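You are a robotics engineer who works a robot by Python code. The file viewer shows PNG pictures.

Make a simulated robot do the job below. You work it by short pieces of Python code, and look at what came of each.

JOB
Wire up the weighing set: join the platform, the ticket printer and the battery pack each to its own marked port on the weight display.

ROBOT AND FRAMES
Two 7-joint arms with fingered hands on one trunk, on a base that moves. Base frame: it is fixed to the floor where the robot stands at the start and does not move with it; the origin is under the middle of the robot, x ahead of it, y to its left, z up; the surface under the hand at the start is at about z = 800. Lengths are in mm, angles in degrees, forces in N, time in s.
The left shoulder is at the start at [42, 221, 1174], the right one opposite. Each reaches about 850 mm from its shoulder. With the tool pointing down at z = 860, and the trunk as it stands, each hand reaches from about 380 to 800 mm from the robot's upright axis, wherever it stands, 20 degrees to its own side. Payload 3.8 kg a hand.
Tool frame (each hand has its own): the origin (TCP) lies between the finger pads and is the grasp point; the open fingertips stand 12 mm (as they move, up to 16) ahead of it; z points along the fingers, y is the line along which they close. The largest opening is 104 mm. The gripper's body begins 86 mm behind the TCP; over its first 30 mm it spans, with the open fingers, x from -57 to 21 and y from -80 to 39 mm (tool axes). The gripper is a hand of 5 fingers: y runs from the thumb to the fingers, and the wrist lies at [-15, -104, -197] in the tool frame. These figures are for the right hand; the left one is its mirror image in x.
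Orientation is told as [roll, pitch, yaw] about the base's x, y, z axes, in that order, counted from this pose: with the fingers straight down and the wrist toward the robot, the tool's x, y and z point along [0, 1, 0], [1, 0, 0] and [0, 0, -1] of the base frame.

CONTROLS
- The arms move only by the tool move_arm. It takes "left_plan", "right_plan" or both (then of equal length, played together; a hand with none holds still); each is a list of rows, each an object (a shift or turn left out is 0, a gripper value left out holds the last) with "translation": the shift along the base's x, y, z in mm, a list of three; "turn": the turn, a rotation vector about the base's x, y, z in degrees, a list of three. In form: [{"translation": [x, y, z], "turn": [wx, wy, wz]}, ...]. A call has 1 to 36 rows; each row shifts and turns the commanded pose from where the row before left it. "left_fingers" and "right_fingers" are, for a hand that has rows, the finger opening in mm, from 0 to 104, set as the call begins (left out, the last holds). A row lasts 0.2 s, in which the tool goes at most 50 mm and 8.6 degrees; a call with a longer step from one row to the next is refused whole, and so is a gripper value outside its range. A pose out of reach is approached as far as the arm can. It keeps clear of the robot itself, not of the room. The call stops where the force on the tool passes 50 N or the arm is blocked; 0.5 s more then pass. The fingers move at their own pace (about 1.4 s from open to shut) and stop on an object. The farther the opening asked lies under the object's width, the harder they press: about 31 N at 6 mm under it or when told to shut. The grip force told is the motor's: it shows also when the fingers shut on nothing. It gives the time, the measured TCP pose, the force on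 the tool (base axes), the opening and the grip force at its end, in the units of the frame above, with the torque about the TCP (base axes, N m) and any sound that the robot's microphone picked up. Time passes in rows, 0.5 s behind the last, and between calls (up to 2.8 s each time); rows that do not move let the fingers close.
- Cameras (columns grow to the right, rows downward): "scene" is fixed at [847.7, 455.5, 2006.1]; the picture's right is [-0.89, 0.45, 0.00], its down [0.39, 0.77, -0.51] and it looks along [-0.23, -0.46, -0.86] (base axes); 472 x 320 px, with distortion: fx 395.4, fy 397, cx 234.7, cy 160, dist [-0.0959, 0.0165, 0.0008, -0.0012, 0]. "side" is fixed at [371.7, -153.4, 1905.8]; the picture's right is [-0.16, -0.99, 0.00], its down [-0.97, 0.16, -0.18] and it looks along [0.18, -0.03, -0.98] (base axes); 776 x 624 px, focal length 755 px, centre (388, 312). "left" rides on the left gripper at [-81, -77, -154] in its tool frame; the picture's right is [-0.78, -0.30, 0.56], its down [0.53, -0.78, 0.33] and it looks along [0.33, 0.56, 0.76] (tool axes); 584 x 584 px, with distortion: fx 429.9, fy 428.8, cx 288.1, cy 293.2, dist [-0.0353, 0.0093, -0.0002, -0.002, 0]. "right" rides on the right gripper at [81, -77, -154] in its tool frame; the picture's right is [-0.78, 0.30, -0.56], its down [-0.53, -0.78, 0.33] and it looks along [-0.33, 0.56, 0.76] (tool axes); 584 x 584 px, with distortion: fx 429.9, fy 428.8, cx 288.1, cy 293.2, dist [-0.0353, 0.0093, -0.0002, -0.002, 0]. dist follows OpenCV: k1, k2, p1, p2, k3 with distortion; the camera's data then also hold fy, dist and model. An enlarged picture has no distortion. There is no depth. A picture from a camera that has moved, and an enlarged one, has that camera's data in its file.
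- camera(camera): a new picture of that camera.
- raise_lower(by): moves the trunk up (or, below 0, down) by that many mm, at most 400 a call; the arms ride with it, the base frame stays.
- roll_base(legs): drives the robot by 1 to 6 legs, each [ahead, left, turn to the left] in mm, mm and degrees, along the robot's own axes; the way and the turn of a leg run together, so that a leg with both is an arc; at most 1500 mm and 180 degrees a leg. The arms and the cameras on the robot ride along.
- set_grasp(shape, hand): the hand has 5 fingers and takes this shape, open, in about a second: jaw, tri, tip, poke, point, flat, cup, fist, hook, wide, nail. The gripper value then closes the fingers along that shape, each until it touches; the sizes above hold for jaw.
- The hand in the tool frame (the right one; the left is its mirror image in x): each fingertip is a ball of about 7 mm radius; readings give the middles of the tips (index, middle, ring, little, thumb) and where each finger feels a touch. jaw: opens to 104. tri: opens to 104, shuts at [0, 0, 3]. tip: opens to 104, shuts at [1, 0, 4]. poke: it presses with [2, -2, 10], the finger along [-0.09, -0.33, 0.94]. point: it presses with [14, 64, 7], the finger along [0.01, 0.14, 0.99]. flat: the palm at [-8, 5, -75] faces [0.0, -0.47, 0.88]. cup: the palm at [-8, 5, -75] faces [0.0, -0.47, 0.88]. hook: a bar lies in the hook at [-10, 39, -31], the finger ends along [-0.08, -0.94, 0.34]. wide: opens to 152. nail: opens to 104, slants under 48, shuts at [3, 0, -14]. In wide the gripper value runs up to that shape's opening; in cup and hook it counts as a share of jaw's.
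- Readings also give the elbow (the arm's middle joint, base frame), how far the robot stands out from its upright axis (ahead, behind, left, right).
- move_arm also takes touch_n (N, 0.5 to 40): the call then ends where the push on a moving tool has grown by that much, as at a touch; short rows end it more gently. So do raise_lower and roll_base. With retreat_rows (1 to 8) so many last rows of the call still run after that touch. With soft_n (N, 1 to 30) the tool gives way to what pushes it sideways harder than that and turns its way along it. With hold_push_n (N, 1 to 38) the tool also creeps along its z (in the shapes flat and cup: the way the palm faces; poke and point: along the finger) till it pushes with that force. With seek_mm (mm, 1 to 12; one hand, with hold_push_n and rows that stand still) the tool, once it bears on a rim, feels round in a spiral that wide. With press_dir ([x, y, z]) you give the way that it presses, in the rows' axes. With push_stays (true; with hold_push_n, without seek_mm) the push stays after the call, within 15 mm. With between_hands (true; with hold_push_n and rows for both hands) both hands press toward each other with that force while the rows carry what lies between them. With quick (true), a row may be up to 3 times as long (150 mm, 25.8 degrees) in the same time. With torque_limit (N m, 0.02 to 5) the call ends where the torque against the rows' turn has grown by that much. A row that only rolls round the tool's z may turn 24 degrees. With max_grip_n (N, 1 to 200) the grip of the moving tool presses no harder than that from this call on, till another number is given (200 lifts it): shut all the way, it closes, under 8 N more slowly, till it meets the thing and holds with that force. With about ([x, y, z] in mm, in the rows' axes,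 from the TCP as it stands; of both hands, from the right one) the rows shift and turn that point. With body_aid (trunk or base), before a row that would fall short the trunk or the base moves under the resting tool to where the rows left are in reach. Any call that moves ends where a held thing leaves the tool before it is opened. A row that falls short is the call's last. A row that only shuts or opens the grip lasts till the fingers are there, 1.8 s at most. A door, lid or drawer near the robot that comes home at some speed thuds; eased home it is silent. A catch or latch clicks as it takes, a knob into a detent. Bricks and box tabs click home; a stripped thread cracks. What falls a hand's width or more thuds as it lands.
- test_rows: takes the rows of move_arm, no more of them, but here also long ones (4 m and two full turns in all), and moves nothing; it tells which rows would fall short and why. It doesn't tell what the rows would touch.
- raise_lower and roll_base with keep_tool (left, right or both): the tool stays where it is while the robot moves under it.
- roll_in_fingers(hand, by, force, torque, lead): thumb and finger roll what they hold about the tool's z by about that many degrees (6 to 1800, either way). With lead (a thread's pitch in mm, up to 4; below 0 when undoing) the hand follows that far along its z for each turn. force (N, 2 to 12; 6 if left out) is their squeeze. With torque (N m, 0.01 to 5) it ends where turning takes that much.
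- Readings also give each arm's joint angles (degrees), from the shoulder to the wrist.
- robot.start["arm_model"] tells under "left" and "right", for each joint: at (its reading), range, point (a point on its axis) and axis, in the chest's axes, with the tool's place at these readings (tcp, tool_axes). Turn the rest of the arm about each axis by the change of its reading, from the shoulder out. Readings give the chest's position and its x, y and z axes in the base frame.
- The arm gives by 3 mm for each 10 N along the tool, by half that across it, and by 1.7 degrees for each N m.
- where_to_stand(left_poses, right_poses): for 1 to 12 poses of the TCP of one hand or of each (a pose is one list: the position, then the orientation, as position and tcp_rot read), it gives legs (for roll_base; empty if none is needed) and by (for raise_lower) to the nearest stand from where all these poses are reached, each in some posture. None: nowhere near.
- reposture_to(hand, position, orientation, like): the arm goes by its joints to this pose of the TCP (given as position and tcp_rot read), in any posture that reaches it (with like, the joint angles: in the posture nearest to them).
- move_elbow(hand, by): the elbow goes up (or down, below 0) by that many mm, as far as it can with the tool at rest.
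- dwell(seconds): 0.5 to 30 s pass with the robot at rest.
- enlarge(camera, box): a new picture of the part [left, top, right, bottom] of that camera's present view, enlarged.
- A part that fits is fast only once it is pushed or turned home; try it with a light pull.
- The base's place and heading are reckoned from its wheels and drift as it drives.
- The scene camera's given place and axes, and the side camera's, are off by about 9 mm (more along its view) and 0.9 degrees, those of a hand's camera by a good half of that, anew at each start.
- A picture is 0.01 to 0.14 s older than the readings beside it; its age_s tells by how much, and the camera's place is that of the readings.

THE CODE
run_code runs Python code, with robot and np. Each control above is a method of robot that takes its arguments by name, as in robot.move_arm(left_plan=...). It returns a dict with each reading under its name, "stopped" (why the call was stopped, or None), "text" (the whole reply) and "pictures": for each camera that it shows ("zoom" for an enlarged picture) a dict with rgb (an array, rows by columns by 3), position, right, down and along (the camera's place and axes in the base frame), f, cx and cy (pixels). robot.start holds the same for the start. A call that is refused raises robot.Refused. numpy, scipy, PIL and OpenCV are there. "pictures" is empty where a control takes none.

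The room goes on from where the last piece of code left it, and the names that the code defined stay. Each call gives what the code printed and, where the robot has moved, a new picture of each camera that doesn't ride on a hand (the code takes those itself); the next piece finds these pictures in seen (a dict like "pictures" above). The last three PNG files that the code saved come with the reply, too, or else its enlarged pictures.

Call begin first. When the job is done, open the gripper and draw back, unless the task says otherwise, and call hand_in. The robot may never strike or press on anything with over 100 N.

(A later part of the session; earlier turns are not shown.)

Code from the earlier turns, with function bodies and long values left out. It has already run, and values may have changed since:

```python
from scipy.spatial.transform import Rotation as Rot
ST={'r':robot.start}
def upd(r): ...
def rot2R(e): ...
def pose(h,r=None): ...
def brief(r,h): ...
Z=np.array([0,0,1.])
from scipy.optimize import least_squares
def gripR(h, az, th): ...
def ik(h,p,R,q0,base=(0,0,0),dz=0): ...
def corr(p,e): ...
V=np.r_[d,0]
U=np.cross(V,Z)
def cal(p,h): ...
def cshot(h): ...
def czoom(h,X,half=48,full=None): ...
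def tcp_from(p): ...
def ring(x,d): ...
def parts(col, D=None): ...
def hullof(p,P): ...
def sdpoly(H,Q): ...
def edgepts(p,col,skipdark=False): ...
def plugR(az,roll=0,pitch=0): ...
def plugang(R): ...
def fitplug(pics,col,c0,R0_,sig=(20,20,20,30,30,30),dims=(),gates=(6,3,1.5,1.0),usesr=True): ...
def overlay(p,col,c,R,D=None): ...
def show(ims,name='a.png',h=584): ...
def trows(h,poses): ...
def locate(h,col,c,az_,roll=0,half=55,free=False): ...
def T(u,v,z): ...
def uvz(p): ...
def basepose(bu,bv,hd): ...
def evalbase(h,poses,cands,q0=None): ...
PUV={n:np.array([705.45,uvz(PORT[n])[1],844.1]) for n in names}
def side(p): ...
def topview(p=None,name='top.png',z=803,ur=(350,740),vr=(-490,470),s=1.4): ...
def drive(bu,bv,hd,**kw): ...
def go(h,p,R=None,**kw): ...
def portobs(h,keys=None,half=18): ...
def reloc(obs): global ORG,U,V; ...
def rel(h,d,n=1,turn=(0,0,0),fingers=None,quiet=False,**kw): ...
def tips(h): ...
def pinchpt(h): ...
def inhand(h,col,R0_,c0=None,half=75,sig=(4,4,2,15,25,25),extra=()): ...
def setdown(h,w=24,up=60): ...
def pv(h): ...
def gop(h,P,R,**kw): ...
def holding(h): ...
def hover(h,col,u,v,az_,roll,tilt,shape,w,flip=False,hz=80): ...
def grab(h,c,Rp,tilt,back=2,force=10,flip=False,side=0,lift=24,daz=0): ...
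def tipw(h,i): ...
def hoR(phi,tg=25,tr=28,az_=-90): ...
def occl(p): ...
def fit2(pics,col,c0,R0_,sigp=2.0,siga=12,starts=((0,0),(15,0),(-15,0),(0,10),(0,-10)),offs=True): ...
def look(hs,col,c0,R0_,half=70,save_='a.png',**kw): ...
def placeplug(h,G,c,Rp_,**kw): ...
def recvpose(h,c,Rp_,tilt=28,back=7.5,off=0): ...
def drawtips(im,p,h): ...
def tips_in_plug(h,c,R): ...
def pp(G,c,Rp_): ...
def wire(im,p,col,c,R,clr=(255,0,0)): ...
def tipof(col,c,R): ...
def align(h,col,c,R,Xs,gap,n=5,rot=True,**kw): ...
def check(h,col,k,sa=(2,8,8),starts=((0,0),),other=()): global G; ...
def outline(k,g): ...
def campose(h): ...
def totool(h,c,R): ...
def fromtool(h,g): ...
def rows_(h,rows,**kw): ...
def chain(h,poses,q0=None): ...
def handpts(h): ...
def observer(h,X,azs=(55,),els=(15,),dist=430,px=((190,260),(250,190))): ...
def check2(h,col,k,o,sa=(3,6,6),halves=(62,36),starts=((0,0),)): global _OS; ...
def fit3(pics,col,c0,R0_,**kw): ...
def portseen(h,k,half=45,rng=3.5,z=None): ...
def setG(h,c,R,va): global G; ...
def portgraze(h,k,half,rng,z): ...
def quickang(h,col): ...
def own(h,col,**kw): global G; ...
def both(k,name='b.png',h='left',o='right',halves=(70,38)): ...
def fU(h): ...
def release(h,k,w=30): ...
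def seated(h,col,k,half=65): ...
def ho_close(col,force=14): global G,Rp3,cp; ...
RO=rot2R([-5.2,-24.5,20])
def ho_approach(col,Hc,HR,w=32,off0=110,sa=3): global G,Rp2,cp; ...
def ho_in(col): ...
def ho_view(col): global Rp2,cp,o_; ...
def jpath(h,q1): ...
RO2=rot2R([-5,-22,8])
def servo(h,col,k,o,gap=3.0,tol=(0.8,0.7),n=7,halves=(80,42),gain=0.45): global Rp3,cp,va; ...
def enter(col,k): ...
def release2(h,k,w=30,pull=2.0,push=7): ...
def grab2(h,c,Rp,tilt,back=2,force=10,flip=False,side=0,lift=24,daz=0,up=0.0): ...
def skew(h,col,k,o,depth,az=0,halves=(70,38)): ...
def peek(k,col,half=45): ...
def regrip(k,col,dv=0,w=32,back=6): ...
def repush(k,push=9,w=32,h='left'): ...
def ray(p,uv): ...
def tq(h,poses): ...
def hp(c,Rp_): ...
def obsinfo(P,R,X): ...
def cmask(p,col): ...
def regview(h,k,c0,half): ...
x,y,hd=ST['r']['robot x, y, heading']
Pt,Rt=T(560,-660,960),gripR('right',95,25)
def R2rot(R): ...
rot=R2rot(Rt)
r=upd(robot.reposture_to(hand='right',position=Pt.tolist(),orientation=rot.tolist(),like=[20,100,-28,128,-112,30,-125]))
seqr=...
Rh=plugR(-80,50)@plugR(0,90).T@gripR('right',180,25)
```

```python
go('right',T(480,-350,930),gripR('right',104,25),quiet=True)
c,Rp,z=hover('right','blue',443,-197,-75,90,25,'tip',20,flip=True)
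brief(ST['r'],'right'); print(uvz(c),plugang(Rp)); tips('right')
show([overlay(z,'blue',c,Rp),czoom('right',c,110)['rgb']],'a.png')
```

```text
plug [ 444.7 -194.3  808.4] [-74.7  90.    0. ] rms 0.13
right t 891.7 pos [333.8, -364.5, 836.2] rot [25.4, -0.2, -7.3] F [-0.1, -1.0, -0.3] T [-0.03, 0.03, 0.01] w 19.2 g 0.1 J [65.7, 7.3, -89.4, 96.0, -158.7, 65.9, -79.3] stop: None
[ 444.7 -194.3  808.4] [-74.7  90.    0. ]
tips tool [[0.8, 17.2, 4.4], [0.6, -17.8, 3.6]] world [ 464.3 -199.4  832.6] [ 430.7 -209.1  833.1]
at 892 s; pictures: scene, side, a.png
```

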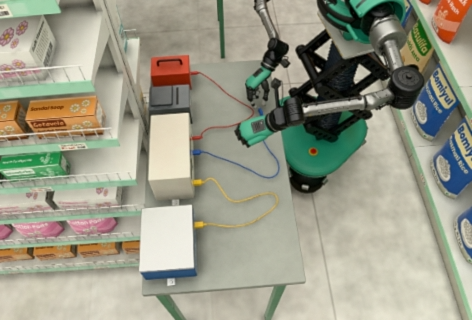

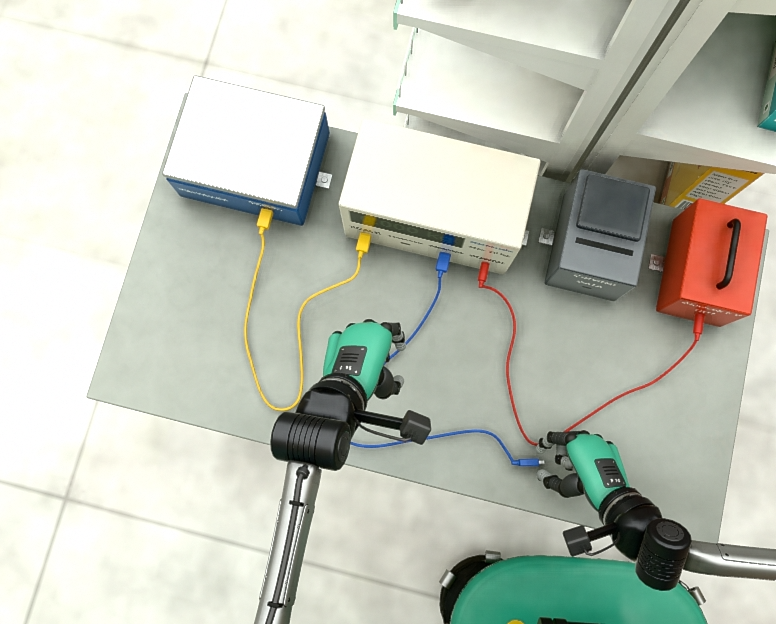

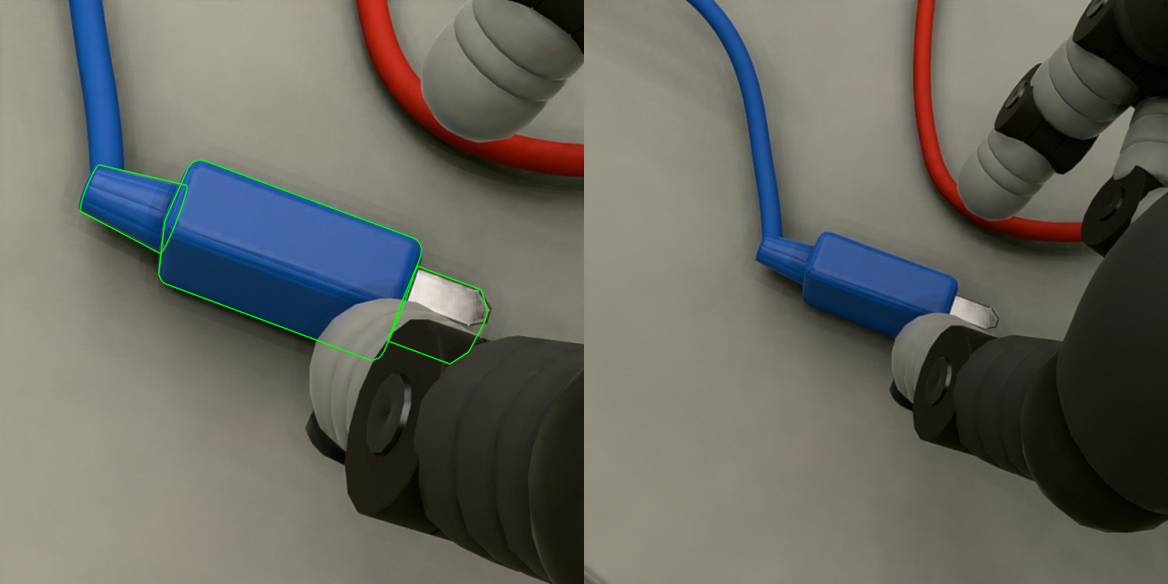

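```python
ok=grab('right',c,Rp,25,back=-6.5,force=14,flip=True,side=-0.7)
upd(robot.dwell(seconds=1))
cp,Rp2,pics,ims=look(['right'],'blue',c+24*Z,Rp); G=totool('right',cp,Rp2); print(G[0]); tips_in_plug('right',cp,Rp2)
```

```text
touch True [None, None, None, None, [-6.1, -19.9, 10.1]]
tips tool [[0.8, 17.2, 4.4], [0.6, -17.8, 3.6]] world [ 462.7 -195.6  808.6] [ 429.1 -205.5  809.3]
tips tool [[1.0, 7.8, 3.8], [0.1, -9.9, 3.9]] world [ 453.1 -197.2  811. ] [ 436.2 -202.7  810.5]
right t 899.5 pos [333.2, -361.1, 838.2] rot [24.8, 0.0, -6.9] F [0.0, 0.4, 0.0] T [0.01, -0.01, 0.02] w 5.1 g 14.2 J [66.5, 6.3, -89.5, 95.1, -157.6, 66.2, -79.8] stop: None
   right_touch [[0.6, 3.3, 3.5], None, None, None, [-0.3, -5.7, 3.3]]
tips tool [[1.0, 7.8, 3.8], [0.1, -9.9, 3.9]] world [ 453.4 -199.1  835.2] [ 436.6 -204.6  834.7]
holding True
seen [ 443.9 -195.2  832.9] [-69.5  89.4   0.8] (84, 0.16, [0.7, 0.5, 1.0, -0.5, 5.2, 0.8])
[ 5.9 -1.3  9.1]
right tips in plug frame [ 6.9  2.  -7.6] [ 6.2  1.4 10.1] mid [6.6 1.7 1.3]
at 900 s; pictures: scene, side, a.png
```

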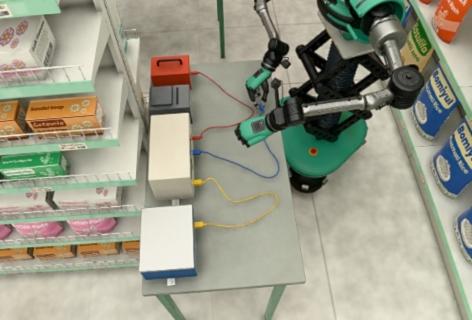

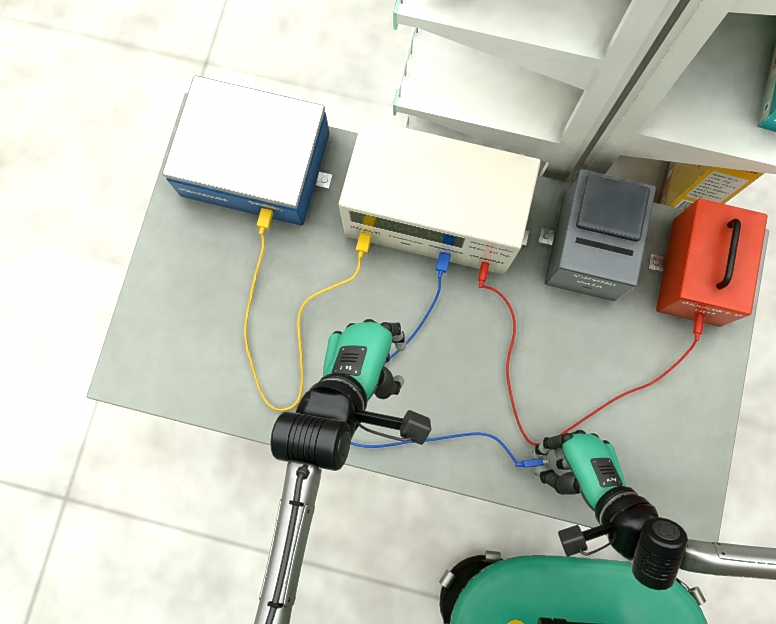

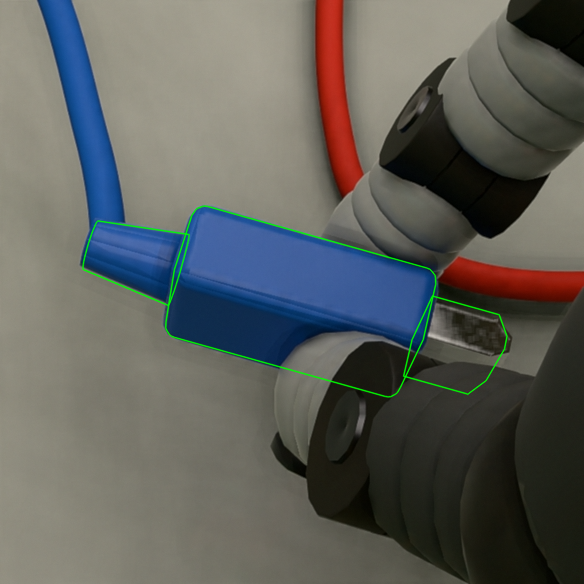

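```python
Hc=T(545,-270,885); HR=plugR(-80,50)
P1,R1=recvpose('left',Hc,HR,off=110); P0,R0_=recvpose('left',Hc,HR,off=0)
tl=tq('left',[(P1+40*V,R1),(P0,R0_)]); print(tl)
Rh=HR@G[1].T; t_=tq('right',[(pose('right')[0]+30*Z,pose('right')[1]),(Hc-Rh@G[0],Rh)]); print(t_)
if t_.startswith('every') and tl.startswith('every'):
    rel('right',30*Z,n=4,quiet=True)
    ho_approach('blue',Hc,HR)
    brief(ST['r'],'right'); brief(ST['r'],'left'); tips_in_plug('right',cp,Rp2)
```

```text
every row is in reach
every row is in reach
seen [ 547.5 -269.2  885.8] [-81.7  49.7   1.5] (81, 0.12, [-0.4, -0.0, -0.5, -0.5, -2.2, -0.1])
seen [ 547.6 -268.6  885.7] [-81.2  49.1   1.1] (169, 0.11, [-0.6, 0.0, -0.2, -0.6, 0.6, 0.0, -1.7, -0.8, -0.0])
right t 911.7 pos [401.8, -469.8, 889.4] rot [21.4, 39.3, -19.2] F [1.1, -0.8, 0.0] T [0.0, -0.03, -0.02] w 4.5 g 13.7 J [74.8, 5.1, -69.6, 63.8, -108.9, 81.2, -106.7] stop: None
   right_touch [[1.3, 5.3, 4.0], None, None, None, [0.9, -4.0, 3.0]]
left t 911.7 pos [379.2, -425.6, 911.1] rot [-29.9, -49.7, -13.0] F [0.2, -0.9, 1.1] T [-0.02, 0.03, 0.0] w 34.0 g 0.0 J [-15.3, 25.1, -1.8, 123.7, 72.3, -11.9, -30.0] stop: None
   right_touch [[1.3, 5.3, 4.0], None, None, None, [0.9, -4.0, 3.0]]
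right tips in plug frame [ 8.4  1.9 -9.3] [ 7.9  1.5 10.2] mid [8.1 1.7 0.4]
at 912 s; pictures: scene, side, a.png
```

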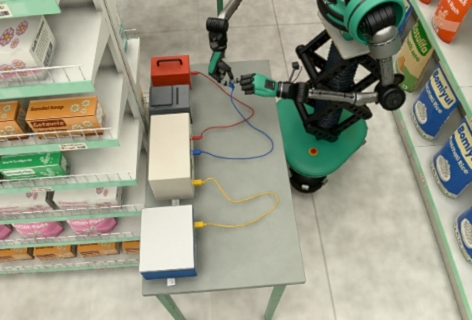

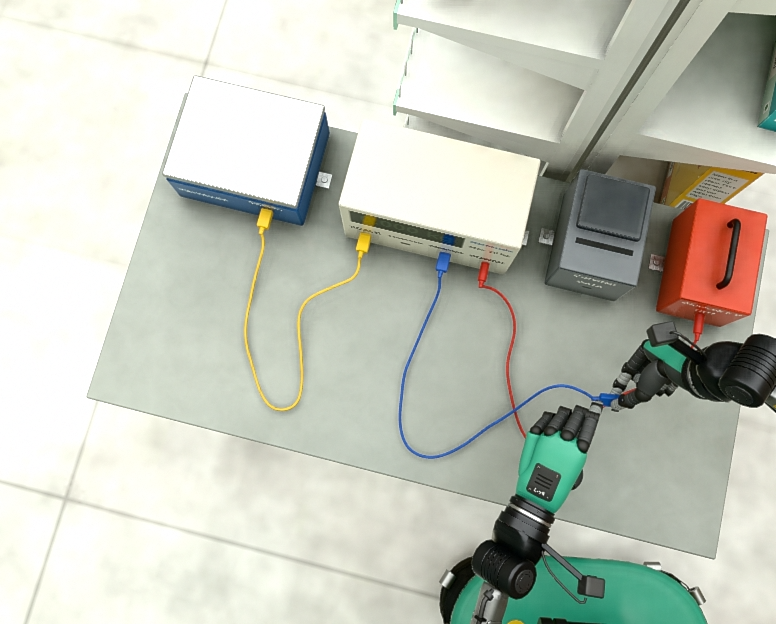

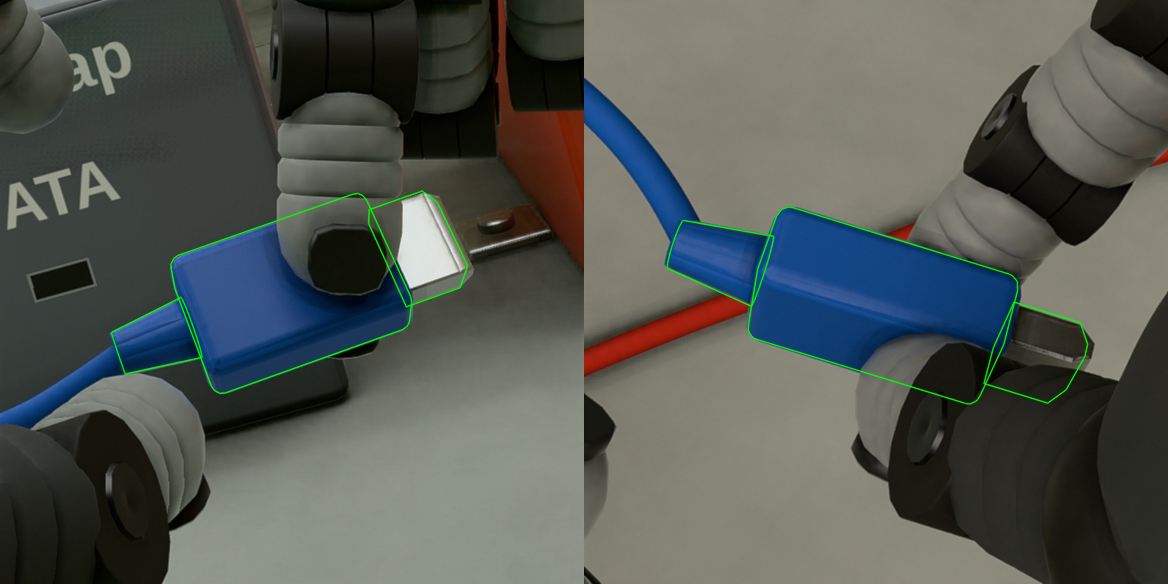

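```python
ho_in('blue')
```

```text
left t 913.9 pos [403.6, -452.0, 887.0] rot [-29.8, -49.2, -12.1] F [-0.1, 0.1, -0.5] T [0.01, 0.0, -0.01] w 34.0 g 0.1 J [-8.9, 20.7, -6.5, 116.3, 68.4, -11.2, -30.7] stop: None
   right_touch [[1.2, 5.6, 3.9], None, None, None, [1.3, -4.8, 3.2]]
mid tips by left view [-7.5 -0.9  0.9] by right view [-7.8  0.1 -1.4] (100, 0.18, [-0.4, 1.2, -0.7, 0.1, -0.3, 0.3, -2.4, 0.2, 0.7])
at 915 s; pictures: scene, side, b.png
```

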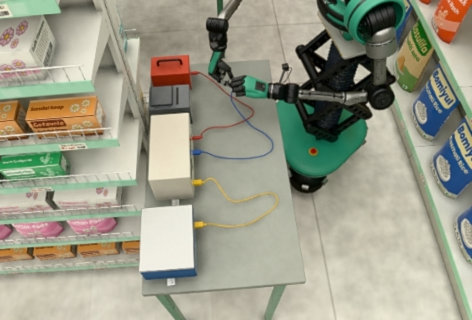

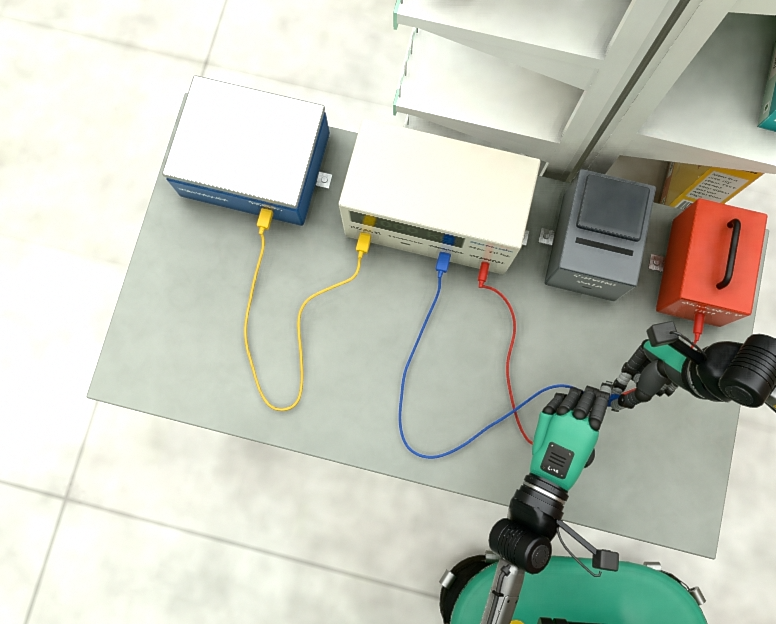

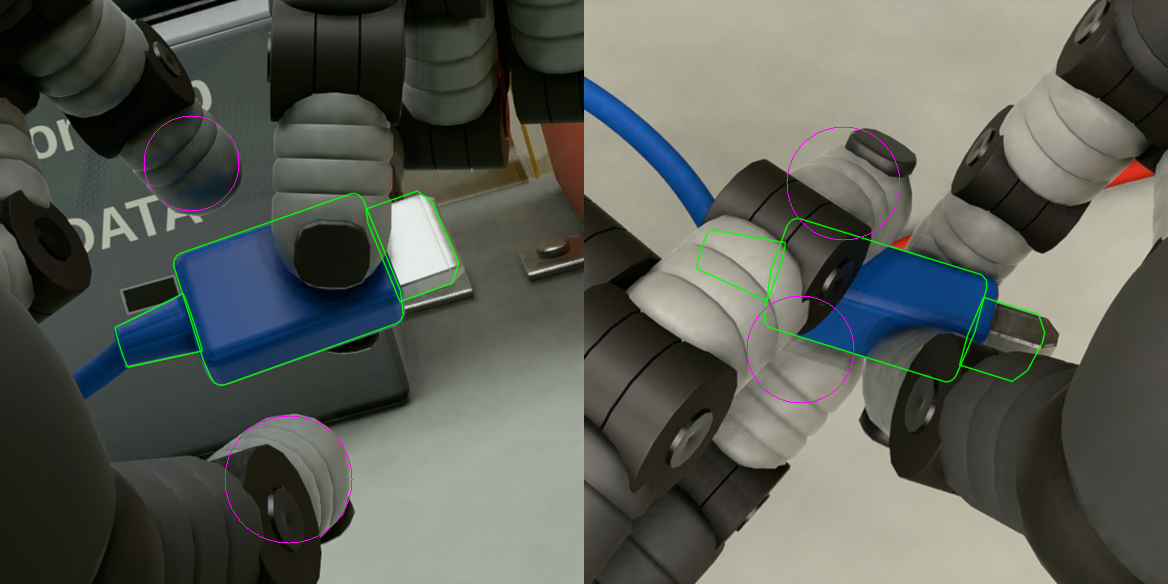

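```python
ho_close('blue')
```

```text
left t 917.4 pos [403.9, -449.8, 886.3] rot [-29.9, -49.3, -12.0] F [2.7, 2.2, 0.0] T [-0.04, 0.02, 0.06] w 10.8 g 13.5 J [-8.9, 20.5, -6.3, 116.3, 68.2, -11.2, -30.7] stop: None
   left_touch [[-5.9, 7.5, 4.3], None, None, None, [-3.4, -9.0, 3.5]]
   right_touch [[1.3, 4.0, 3.9], None, None, None, [-0.3, -5.8, 2.8]]
left t 922.2 pos [403.5, -451.0, 886.8] rot [-29.8, -49.2, -12.2] F [0.7, 0.5, -0.4] T [0.03, -0.02, 0.0] w 10.9 g 14.4 J [-8.9, 20.7, -6.5, 116.3, 68.3, -11.3, -30.7] stop: None
   left_touch [[-1.5, 7.5, 4.3], None, None, None, [-1.5, -9.7, 2.4]]
seen [ 547.9 -268.8  885.5] [-81.6  48.5   2.1] (108, 0.19, [0.6, -1.1, 0.4, -0.6, -0.7, 0.2, -1.6, -0.3, 0.6])
left tips in plug frame [-5.4 12.  -1.8] [ -7.2 -14.2  -0.8] mid [-6.3 -1.1 -1.3]
[-6.9 -0.6  7.4]
at 922 s; pictures: scene, side, a.png
```

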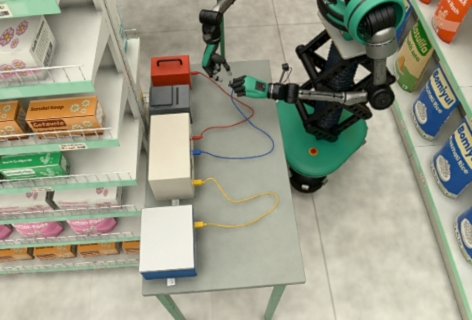

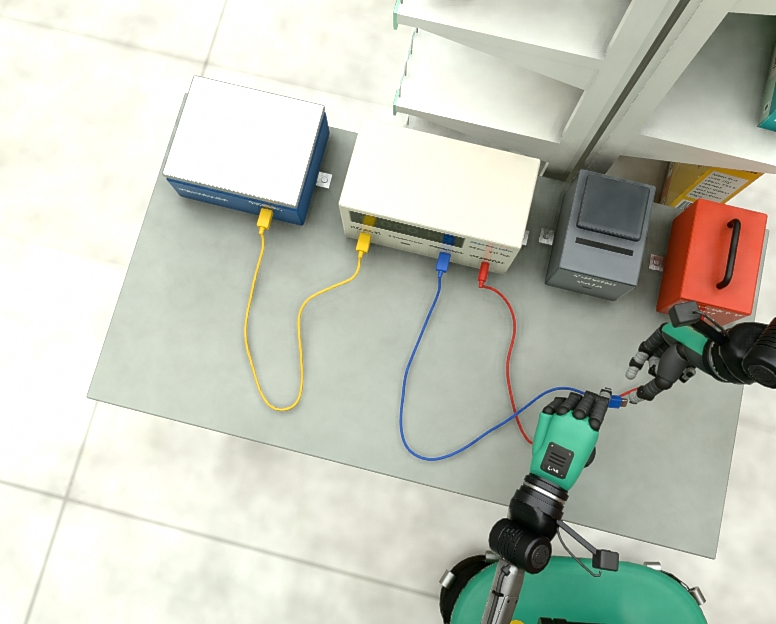

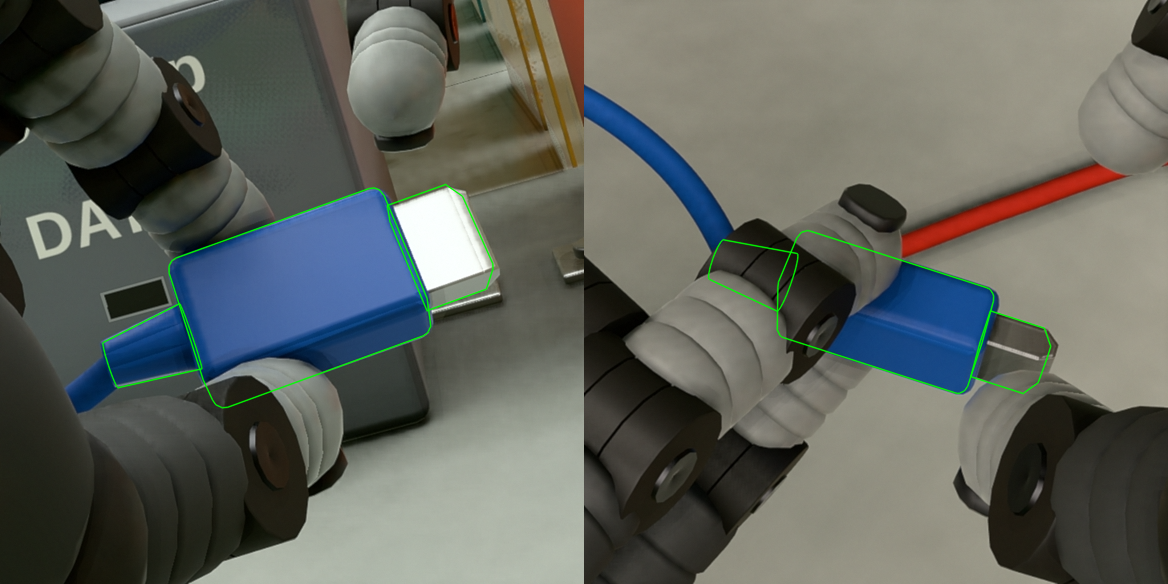

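```python
rel('right',-110*V+25*Z-15*U,n=5)
vD=PUV['DATA'][1]
for R_ in (RO,RO2): print(tq('right',[(T(565,vD-350,945),R_)]))
seq=[(560,-240,875,-70),(600,vD,860,-35),(645,vD,846,0)]
print(tq('left',[hp(T(u,v,z_),plugR(az,0,0)) for u,v,z_,az in seq]+[hp(T(692,vD,844),plugR(0,0,0))]))
```

```text
right t 923.7 pos [359.4, -585.1, 940.9] rot [21.4, 39.3, -19.2] F [0.1, -0.2, -0.3] T [0.01, 0.02, 0.0] w 28.0 g 0.0 J [74.4, 27.3, -64.4, 86.5, -102.3, 88.4, -106.7] stop: None
   left_touch [[-1.8, 7.1, 3.1], None, None, None, [-0.8, -10.6, 3.0]]
every row is in reach
every row is in reach
every row is in reach
at 924 s; pictures: scene, side
```

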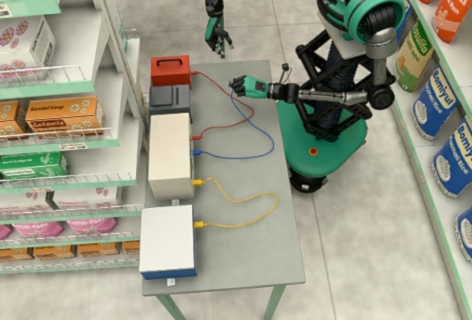

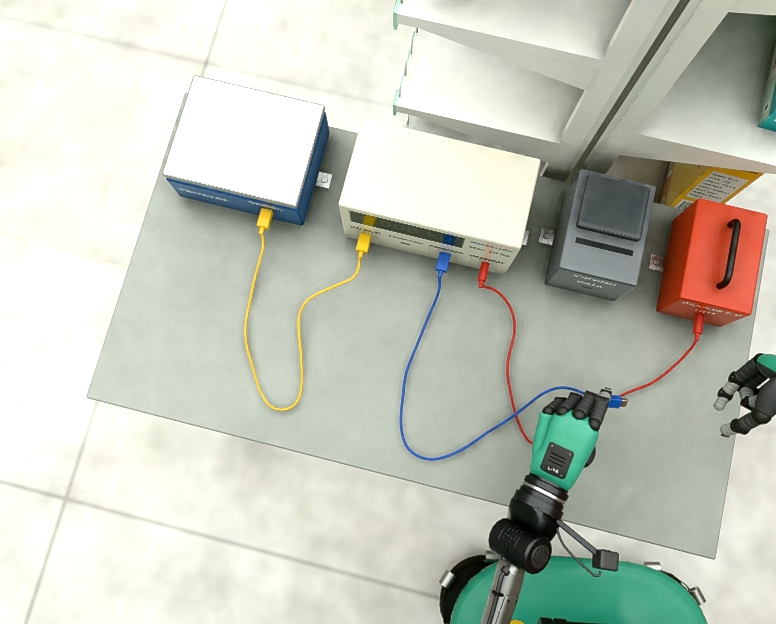

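```python
go('right',T(565,vD-350,945),RO,quiet=True)
print(tq('right',[(T(600,vD-345,910),rot2R([0,-27,20]))]))
r=go('right',T(600,vD-345,910),rot2R([0,-27,20]),step=20)
for u,v,z_,az in seq:
    r=placeplug('left',G,T(u,v,z_),plugR(az,0,0),step=10,astep=3,quiet=True); print(np.round(r['left_contact_force'],1),holding('left'),r['left_grasp_force'])
brief(ST['r'],'left'); upd(robot.dwell(seconds=1))
own('left','blue',save_=None)
placeplug('left',G,T(662,vD,844),plugR(0,0,0),step=5,astep=2,quiet=True); upd(robot.dwell(seconds=1.5))
own('left','blue',save_=None)
cp,Rp3,va,vb=check2('left','blue','DATA','right',halves=(80,42),sa=(2,6,6),starts=((0,0),(5,0),(-5,0),(0,8),(0,-8))); setG('left',cp,Rp3,va)
```

```text
every row is in reach
right t 927.8 pos [336.6, -750.7, 909.5] rot [-0.2, -27.2, 19.9] F [0.2, -0.1, 0.8] T [-0.02, 0.05, 0.0] w 28.0 g 0.0 J [53.7, 74.9, -68.6, 122.2, -152.1, 20.4, -132.9] stop: None
   left_touch [[-2.1, 6.9, 4.1], None, None, None, [-2.1, -10.4, 2.8]]
[-0.1  0.4 -0.4] True 14.1
[-0.7 -0.1  0.2] True 13.8
[-0.1 -0.8 -1. ] True 13.7
left t 937.3 pos [501.5, -446.0, 849.6] rot [-27.1, -0.7, 67.3] F [-0.1, -0.8, -1.0] T [0.04, -0.03, 0.01] w 11.4 g 13.7 J [37.1, 6.5, -31.6, 86.4, -23.4, -97.7, 110.5] stop: None
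   left_touch [[-1.4, 7.0, 3.8], None, None, None, [0.8, -9.8, 4.2]]
seen [ 643.4 -218.6  846.4] [ 1.2  5.7 -4.4] (102, 0.09, [-0.3, -0.5, 0.0, 5.7, 4.6, 0.7])
seen [ 663.6 -217.6  844.2] [-0.   1.3 -0.3] (102, 0.08, [-0.0, -0.0, 0.0, 1.1, 0.3, -0.0])
port DATA seen at [ 705.1 -218.4  844.1] score 3.66
port DATA seen at [ 705.2 -216.2  844.5] score 0.99
plug [-1.  -0.8  3.6] ([61, 36], [0.11, 0.27], [-0.0, -0.1, 0.3, -2.1, -3.9, -1.0]) tip - port [-19.1   0.1   2.4]
at 941 s; pictures: scene, side, a.png
```

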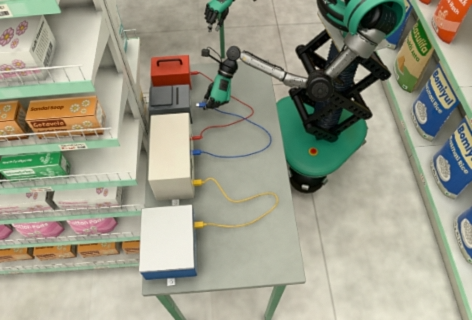

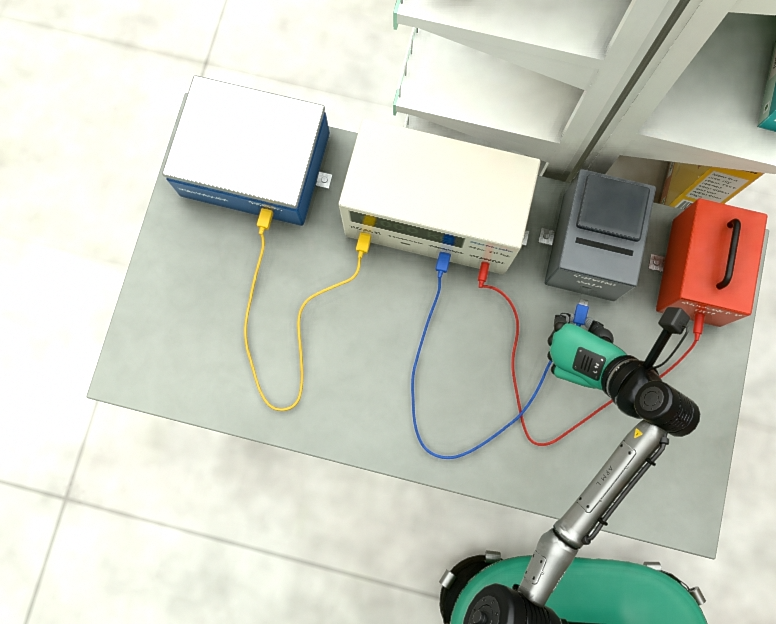

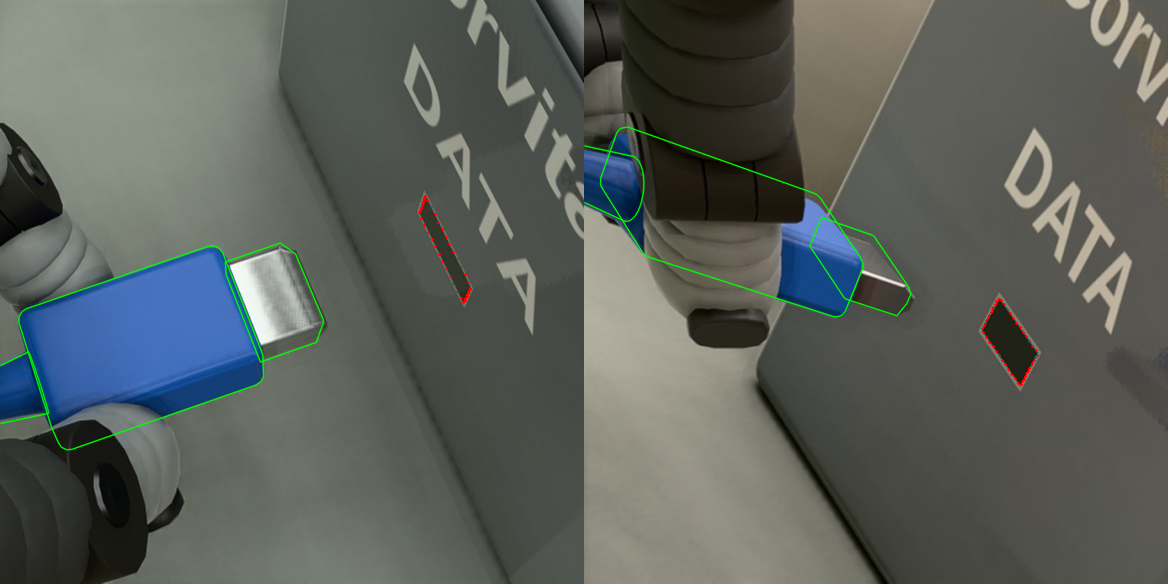

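```python
cp,Rp3,va,vb=check2('left','blue','DATA','right',halves=(80,52),sa=(2,6,6),starts=((0,0),(3,0),(-3,0))); setG('left',cp,Rp3,va)
align('left','blue',cp,Rp3,T(*PUV['DATA']),6.0,n=8); upd(robot.dwell(seconds=1.5))
d=servo('left','blue','DATA','right',halves=(80,46)); print(d,plugang(Rp3))
```

```text
port DATA seen at [ 705.1 -218.4  844.1] score 3.64
port DATA seen at [ 705.2 -216.2  844.5] score 0.92
plug [-0.7 -4.5  2.9] ([61, 34], [0.13, 0.23], [0.0, 0.1, -0.3, -3.6, 0.7, 0.3]) tip - port [-19.1   0.3   1.8]
align shift [13.1 -0.3 -1.8] turn [4.5 2.9 0.9]
port DATA seen at [ 706.5 -215.7  844.1] score 1.59
port DATA seen at [ 705.2 -216.2  844.5] score 0.96
plug [-0.7 -1.4  0. ] ([52, 38], [0.28, 0.11], [1.9, -0.8, 1.6, -1.2, -0.2, -0.9]) tip - port [-7.  -1.7  0.5]
port DATA seen at [ 703.8 -215.8  844.1] score 0.95
port DATA seen at [ 705.2 -216.2  844.5] score 0.78
plug [-0.4 -1.3  0. ] ([72, 35], [0.17, 0.13], [-1.9, 0.9, -1.7, 0.2, 0.0, 0.4]) tip - port [-2.7  0.6 -0.2]
[-2.7  0.6 -0.2] [-0.4 -1.3  0. ]
at 947 s; pictures: scene, side, a.png
```

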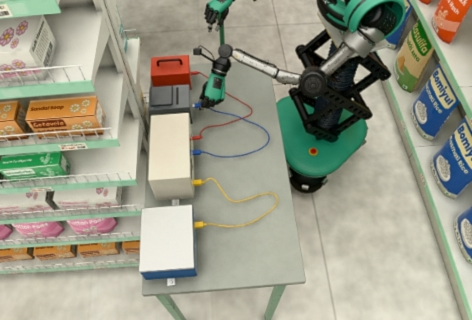

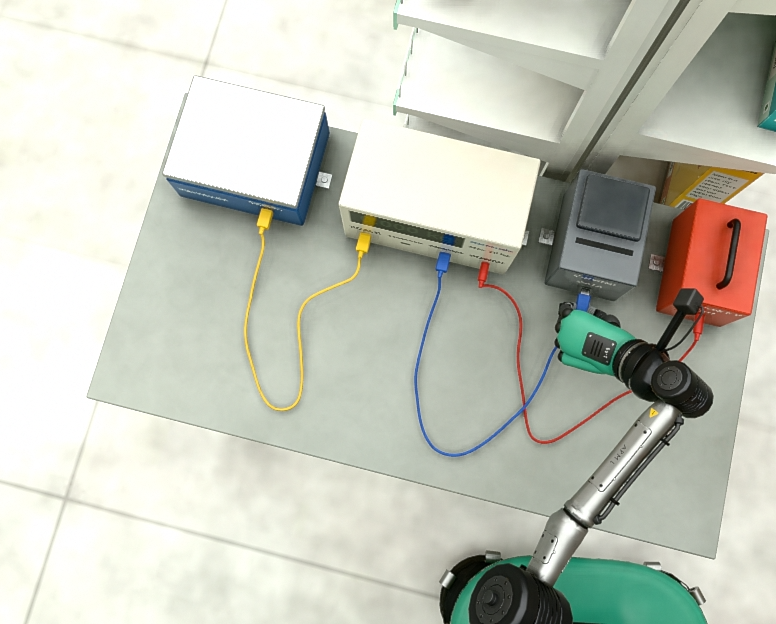

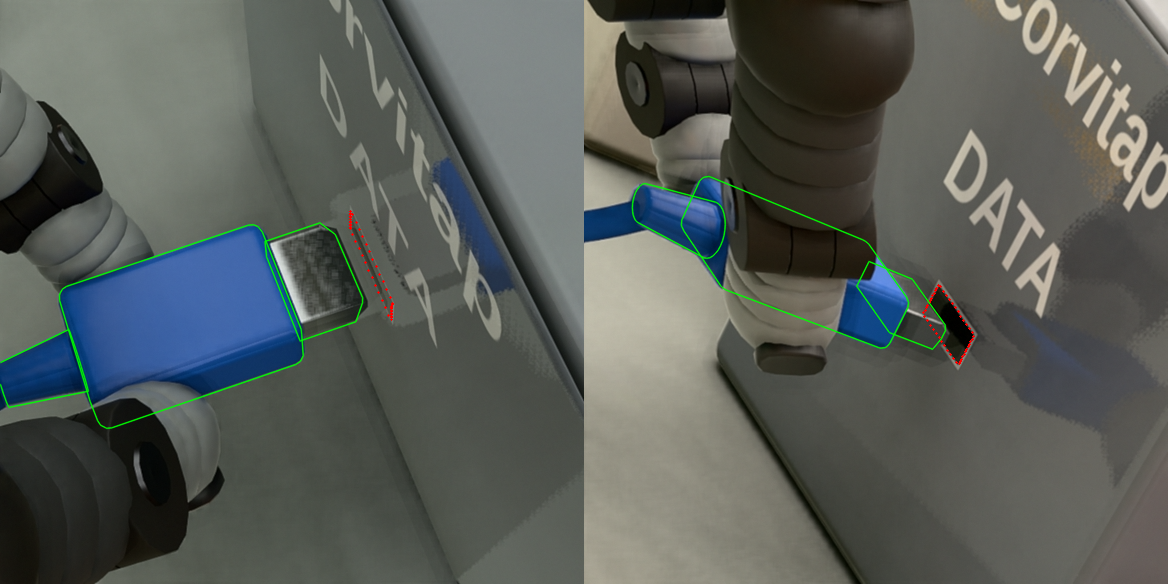

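```python
p0=pose('left')[0]
r=rows_('left',[U*1.0-0.08*V]*12,touch_n=5); print('moved',uvz(pose('left')[0])-uvz(p0)); both('DATA')
```

```text
left t 949.0 pos [541.6, -460.7, 846.3] rot [-28.4, 0.6, 67.4] F [-2.4, 0.8, 0.3] T [-0.02, 0.01, 0.0] w 11.4 g 13.4 J [46.7, 8.8, -38.5, 74.9, -13.9, -93.3, 117.6] stop: stopped in row 9 (left hand): the force on the tool changed by as much as was asked; the commanded pose now lies on the row's line, as far along as the tool got
   left_touch [[-0.9, 6.9, 3.7], None, None, None, [0.0, -9.6, 2.8]]
moved [ 6.4 -0.6  0.1]
at 949 s; pictures: scene, side, b.png
```

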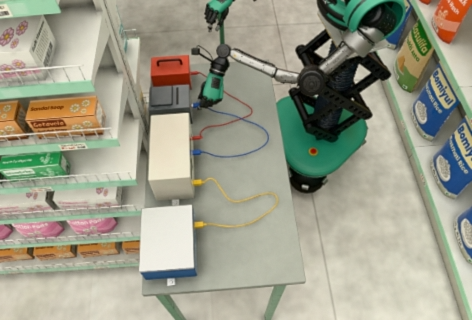

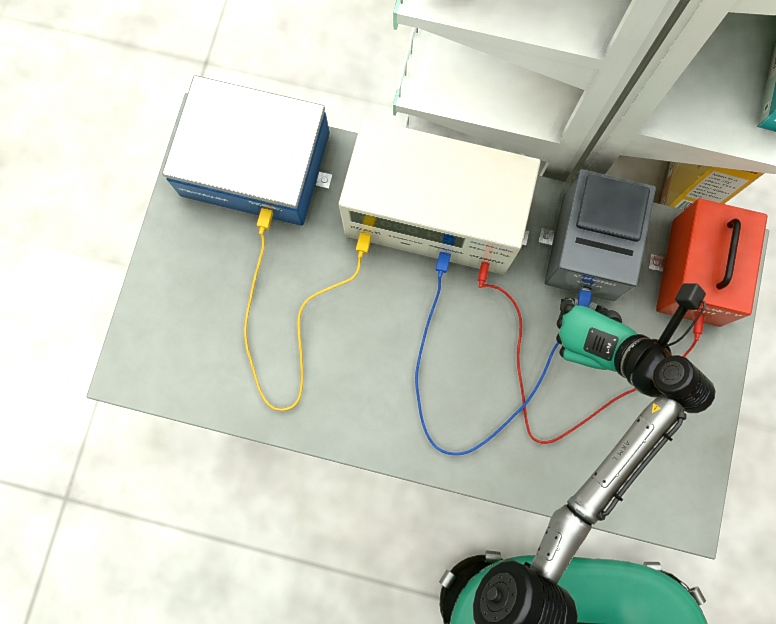

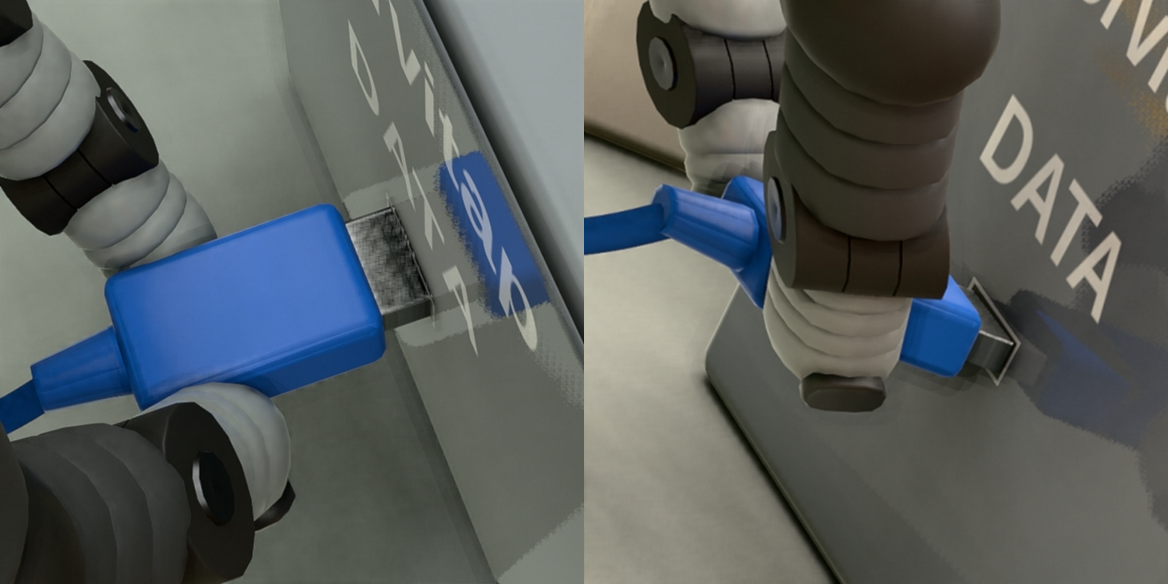

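```python
p0=pose('left')[0]
rows_('left',[0.3*U]*2+[0*V]*2,left_fingers=0,max_grip_n=18)
r=rows_('left',[U*0.8]*15,touch_n=13); print('moved',uvz(pose('left')[0])-uvz(p0),r.get('heard')); both('DATA')
```

```text
left t 950.0 pos [541.7, -460.4, 846.2] rot [-28.6, 0.6, 67.5] F [-0.7, 2.4, 0.6] T [0.02, -0.02, -0.01] w 9.8 g 18.0 J [46.7, 8.8, -38.5, 75.0, -14.0, -93.3, 117.6] stop: None
   left_touch [[-1.5, 8.3, 3.7], None, None, None, [-0.6, -9.1, 2.6]]
left t 953.5 pos [543.9, -461.2, 845.9] rot [-27.9, 0.5, 67.5] F [-7.5, 3.7, 0.4] T [0.05, -0.03, 0.01] w 9.7 g 18.3 J [47.5, 8.1, -38.4, 73.1, -14.1, -93.0, 117.2] stop: stopped in row 15 (left hand): the force on the tool changed by as much as was asked; the commanded pose now lies on the row's line, as far along as the tool got
   left_touch [[-0.2, 8.5, 4.7], None, None, None, [0.6, -8.4, 3.3]]
moved [ 2.3  0.4 -0.4] None
at 953 s; pictures: scene, side, b.png
```

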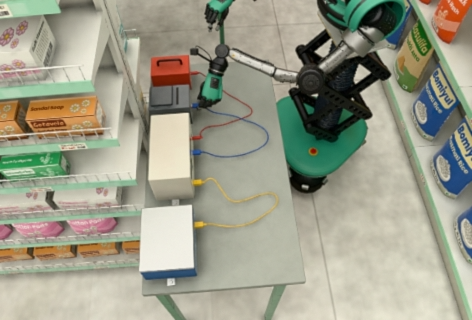

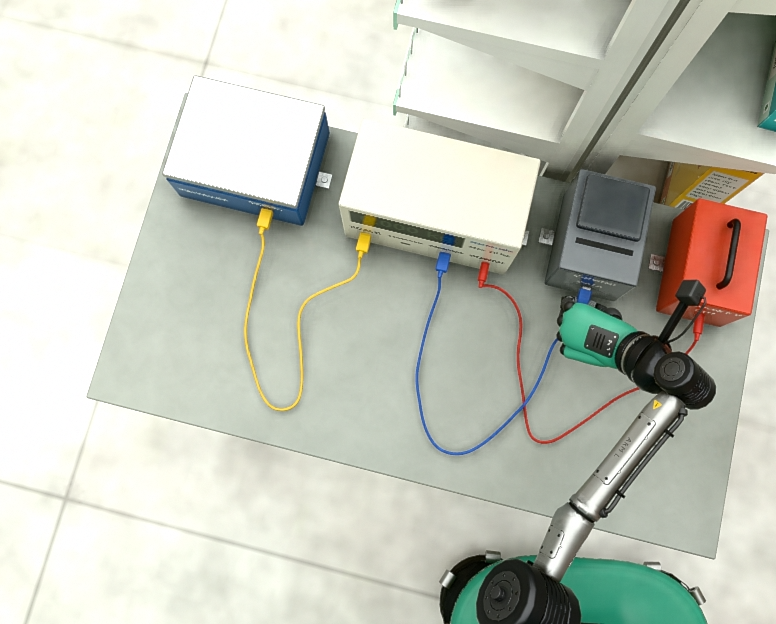

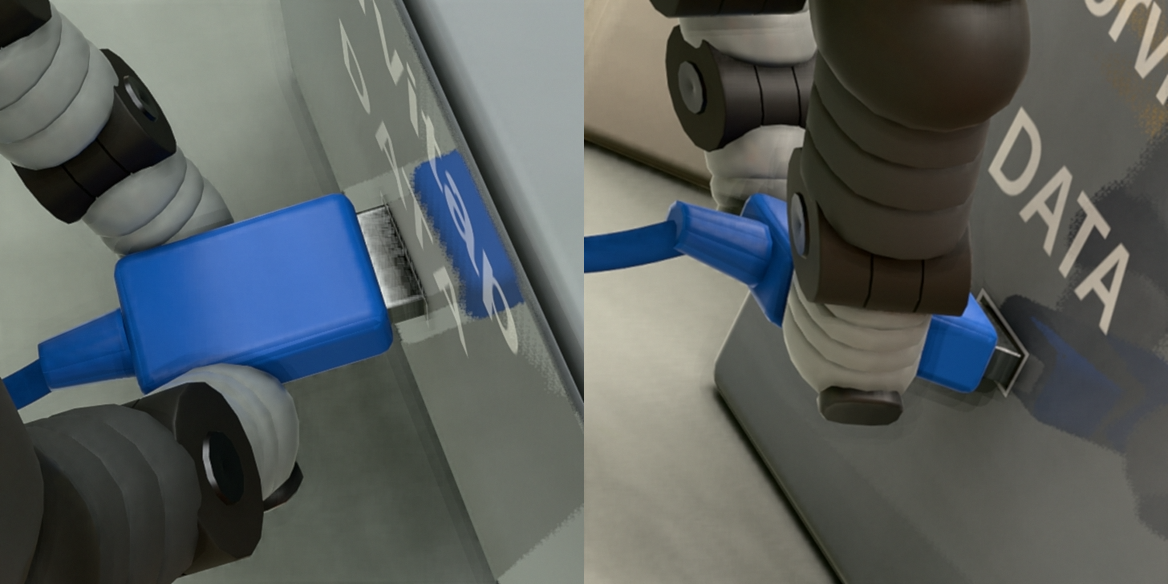

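```python
p0=pose('left')[0]
rows_('left',[-0.45*V]*3+[0*V]*2)
r=rows_('left',[U*0.8]*15,touch_n=12); print('moved',uvz(pose('left')[0])-uvz(p0),r.get('heard')); both('DATA')
```

```text
left t 954.5 pos [544.7, -461.2, 845.8] rot [-28.3, 0.4, 67.5] F [-6.6, 4.1, 0.4] T [0.06, 0.01, -0.01] w 9.7 g 18.0 J [47.4, 8.1, -38.4, 73.5, -14.3, -93.0, 117.5] stop: None
   left_touch [[0.0, 7.5, 3.5], None, None, None, [-0.4, -8.6, 3.6]]
left t 958.0 pos [551.4, -465.3, 845.5] rot [-28.2, 0.6, 67.9] F [-14.6, 6.7, 0.9] T [-0.05, 0.0, 0.06] w 9.9 g 18.6 J [49.1, 6.6, -38.3, 69.6, -14.4, -91.9, 117.6] stop: None
   left_touch [[0.1, 8.1, 3.9], None, None, None, [3.9, -8.9, 2.2]]
   heard snap
moved [ 8.5 -0.9 -0.4] snap
at 958 s; pictures: scene, side, b.png
```

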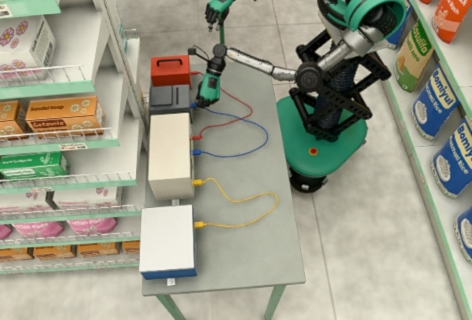

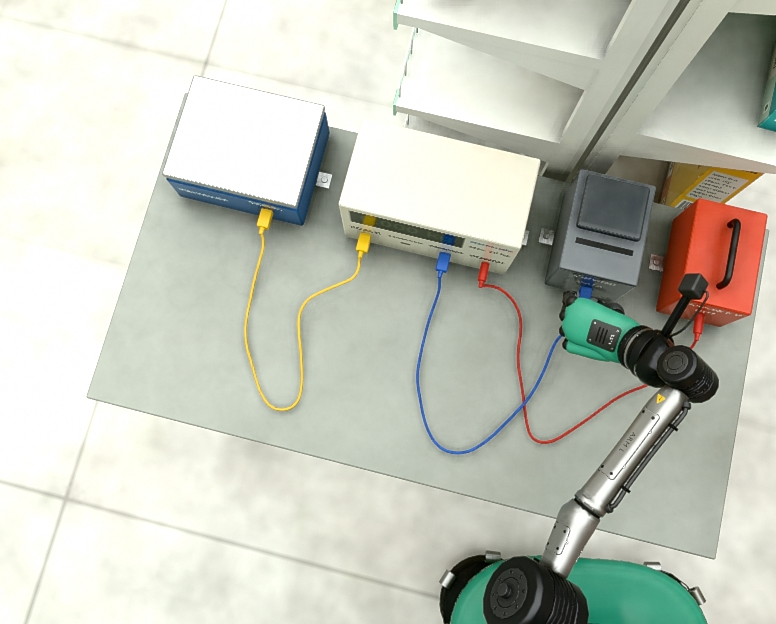

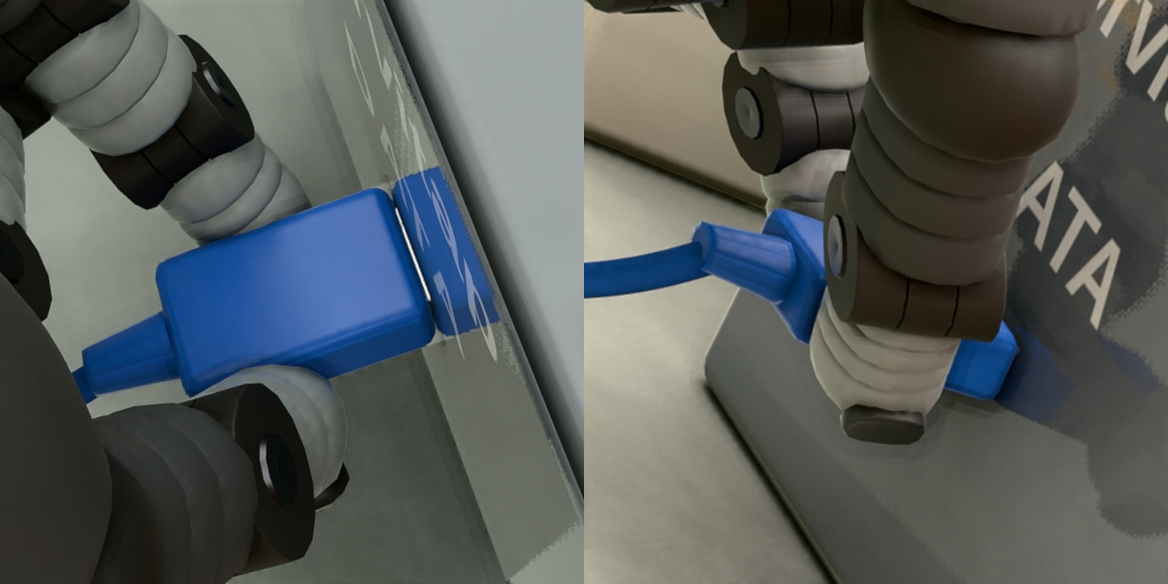

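```python
release2('left','DATA',push=10)
both('DATA')
rel('left',-45*U+45*Z,n=4)
```

```text
pull 2.0 pinch [ 684.4 -218.5  842.9] None
left t 969.2 pos [549.7, -464.6, 845.0] rot [-28.1, 0.5, 67.6] F [-7.9, 3.4, 0.1] T [0.0, -0.01, -0.01] w 10.1 g 18.3 J [48.3, 6.9, -38.0, 71.1, -14.6, -92.2, 117.3] stop: None
   left_touch [[-1.4, 8.1, 4.5], None, None, None, [1.0, -9.1, 3.2]]
push -8.6 pinch [ 688.  -217.6  842.4]
rest -1.6 pinch [ 685.9 -218.2  844.2]
left t 979.5 pos [492.9, -441.8, 915.3] rot [-28.5, 0.6, 67.5] F [-0.6, -0.1, -0.4] T [0.03, 0.04, -0.01] w 33.5 g 0.1 J [43.7, 13.4, -36.4, 95.3, -13.4, -107.7, 112.4] stop: None
at 979 s; pictures: scene, side, pull.png, b.png
```

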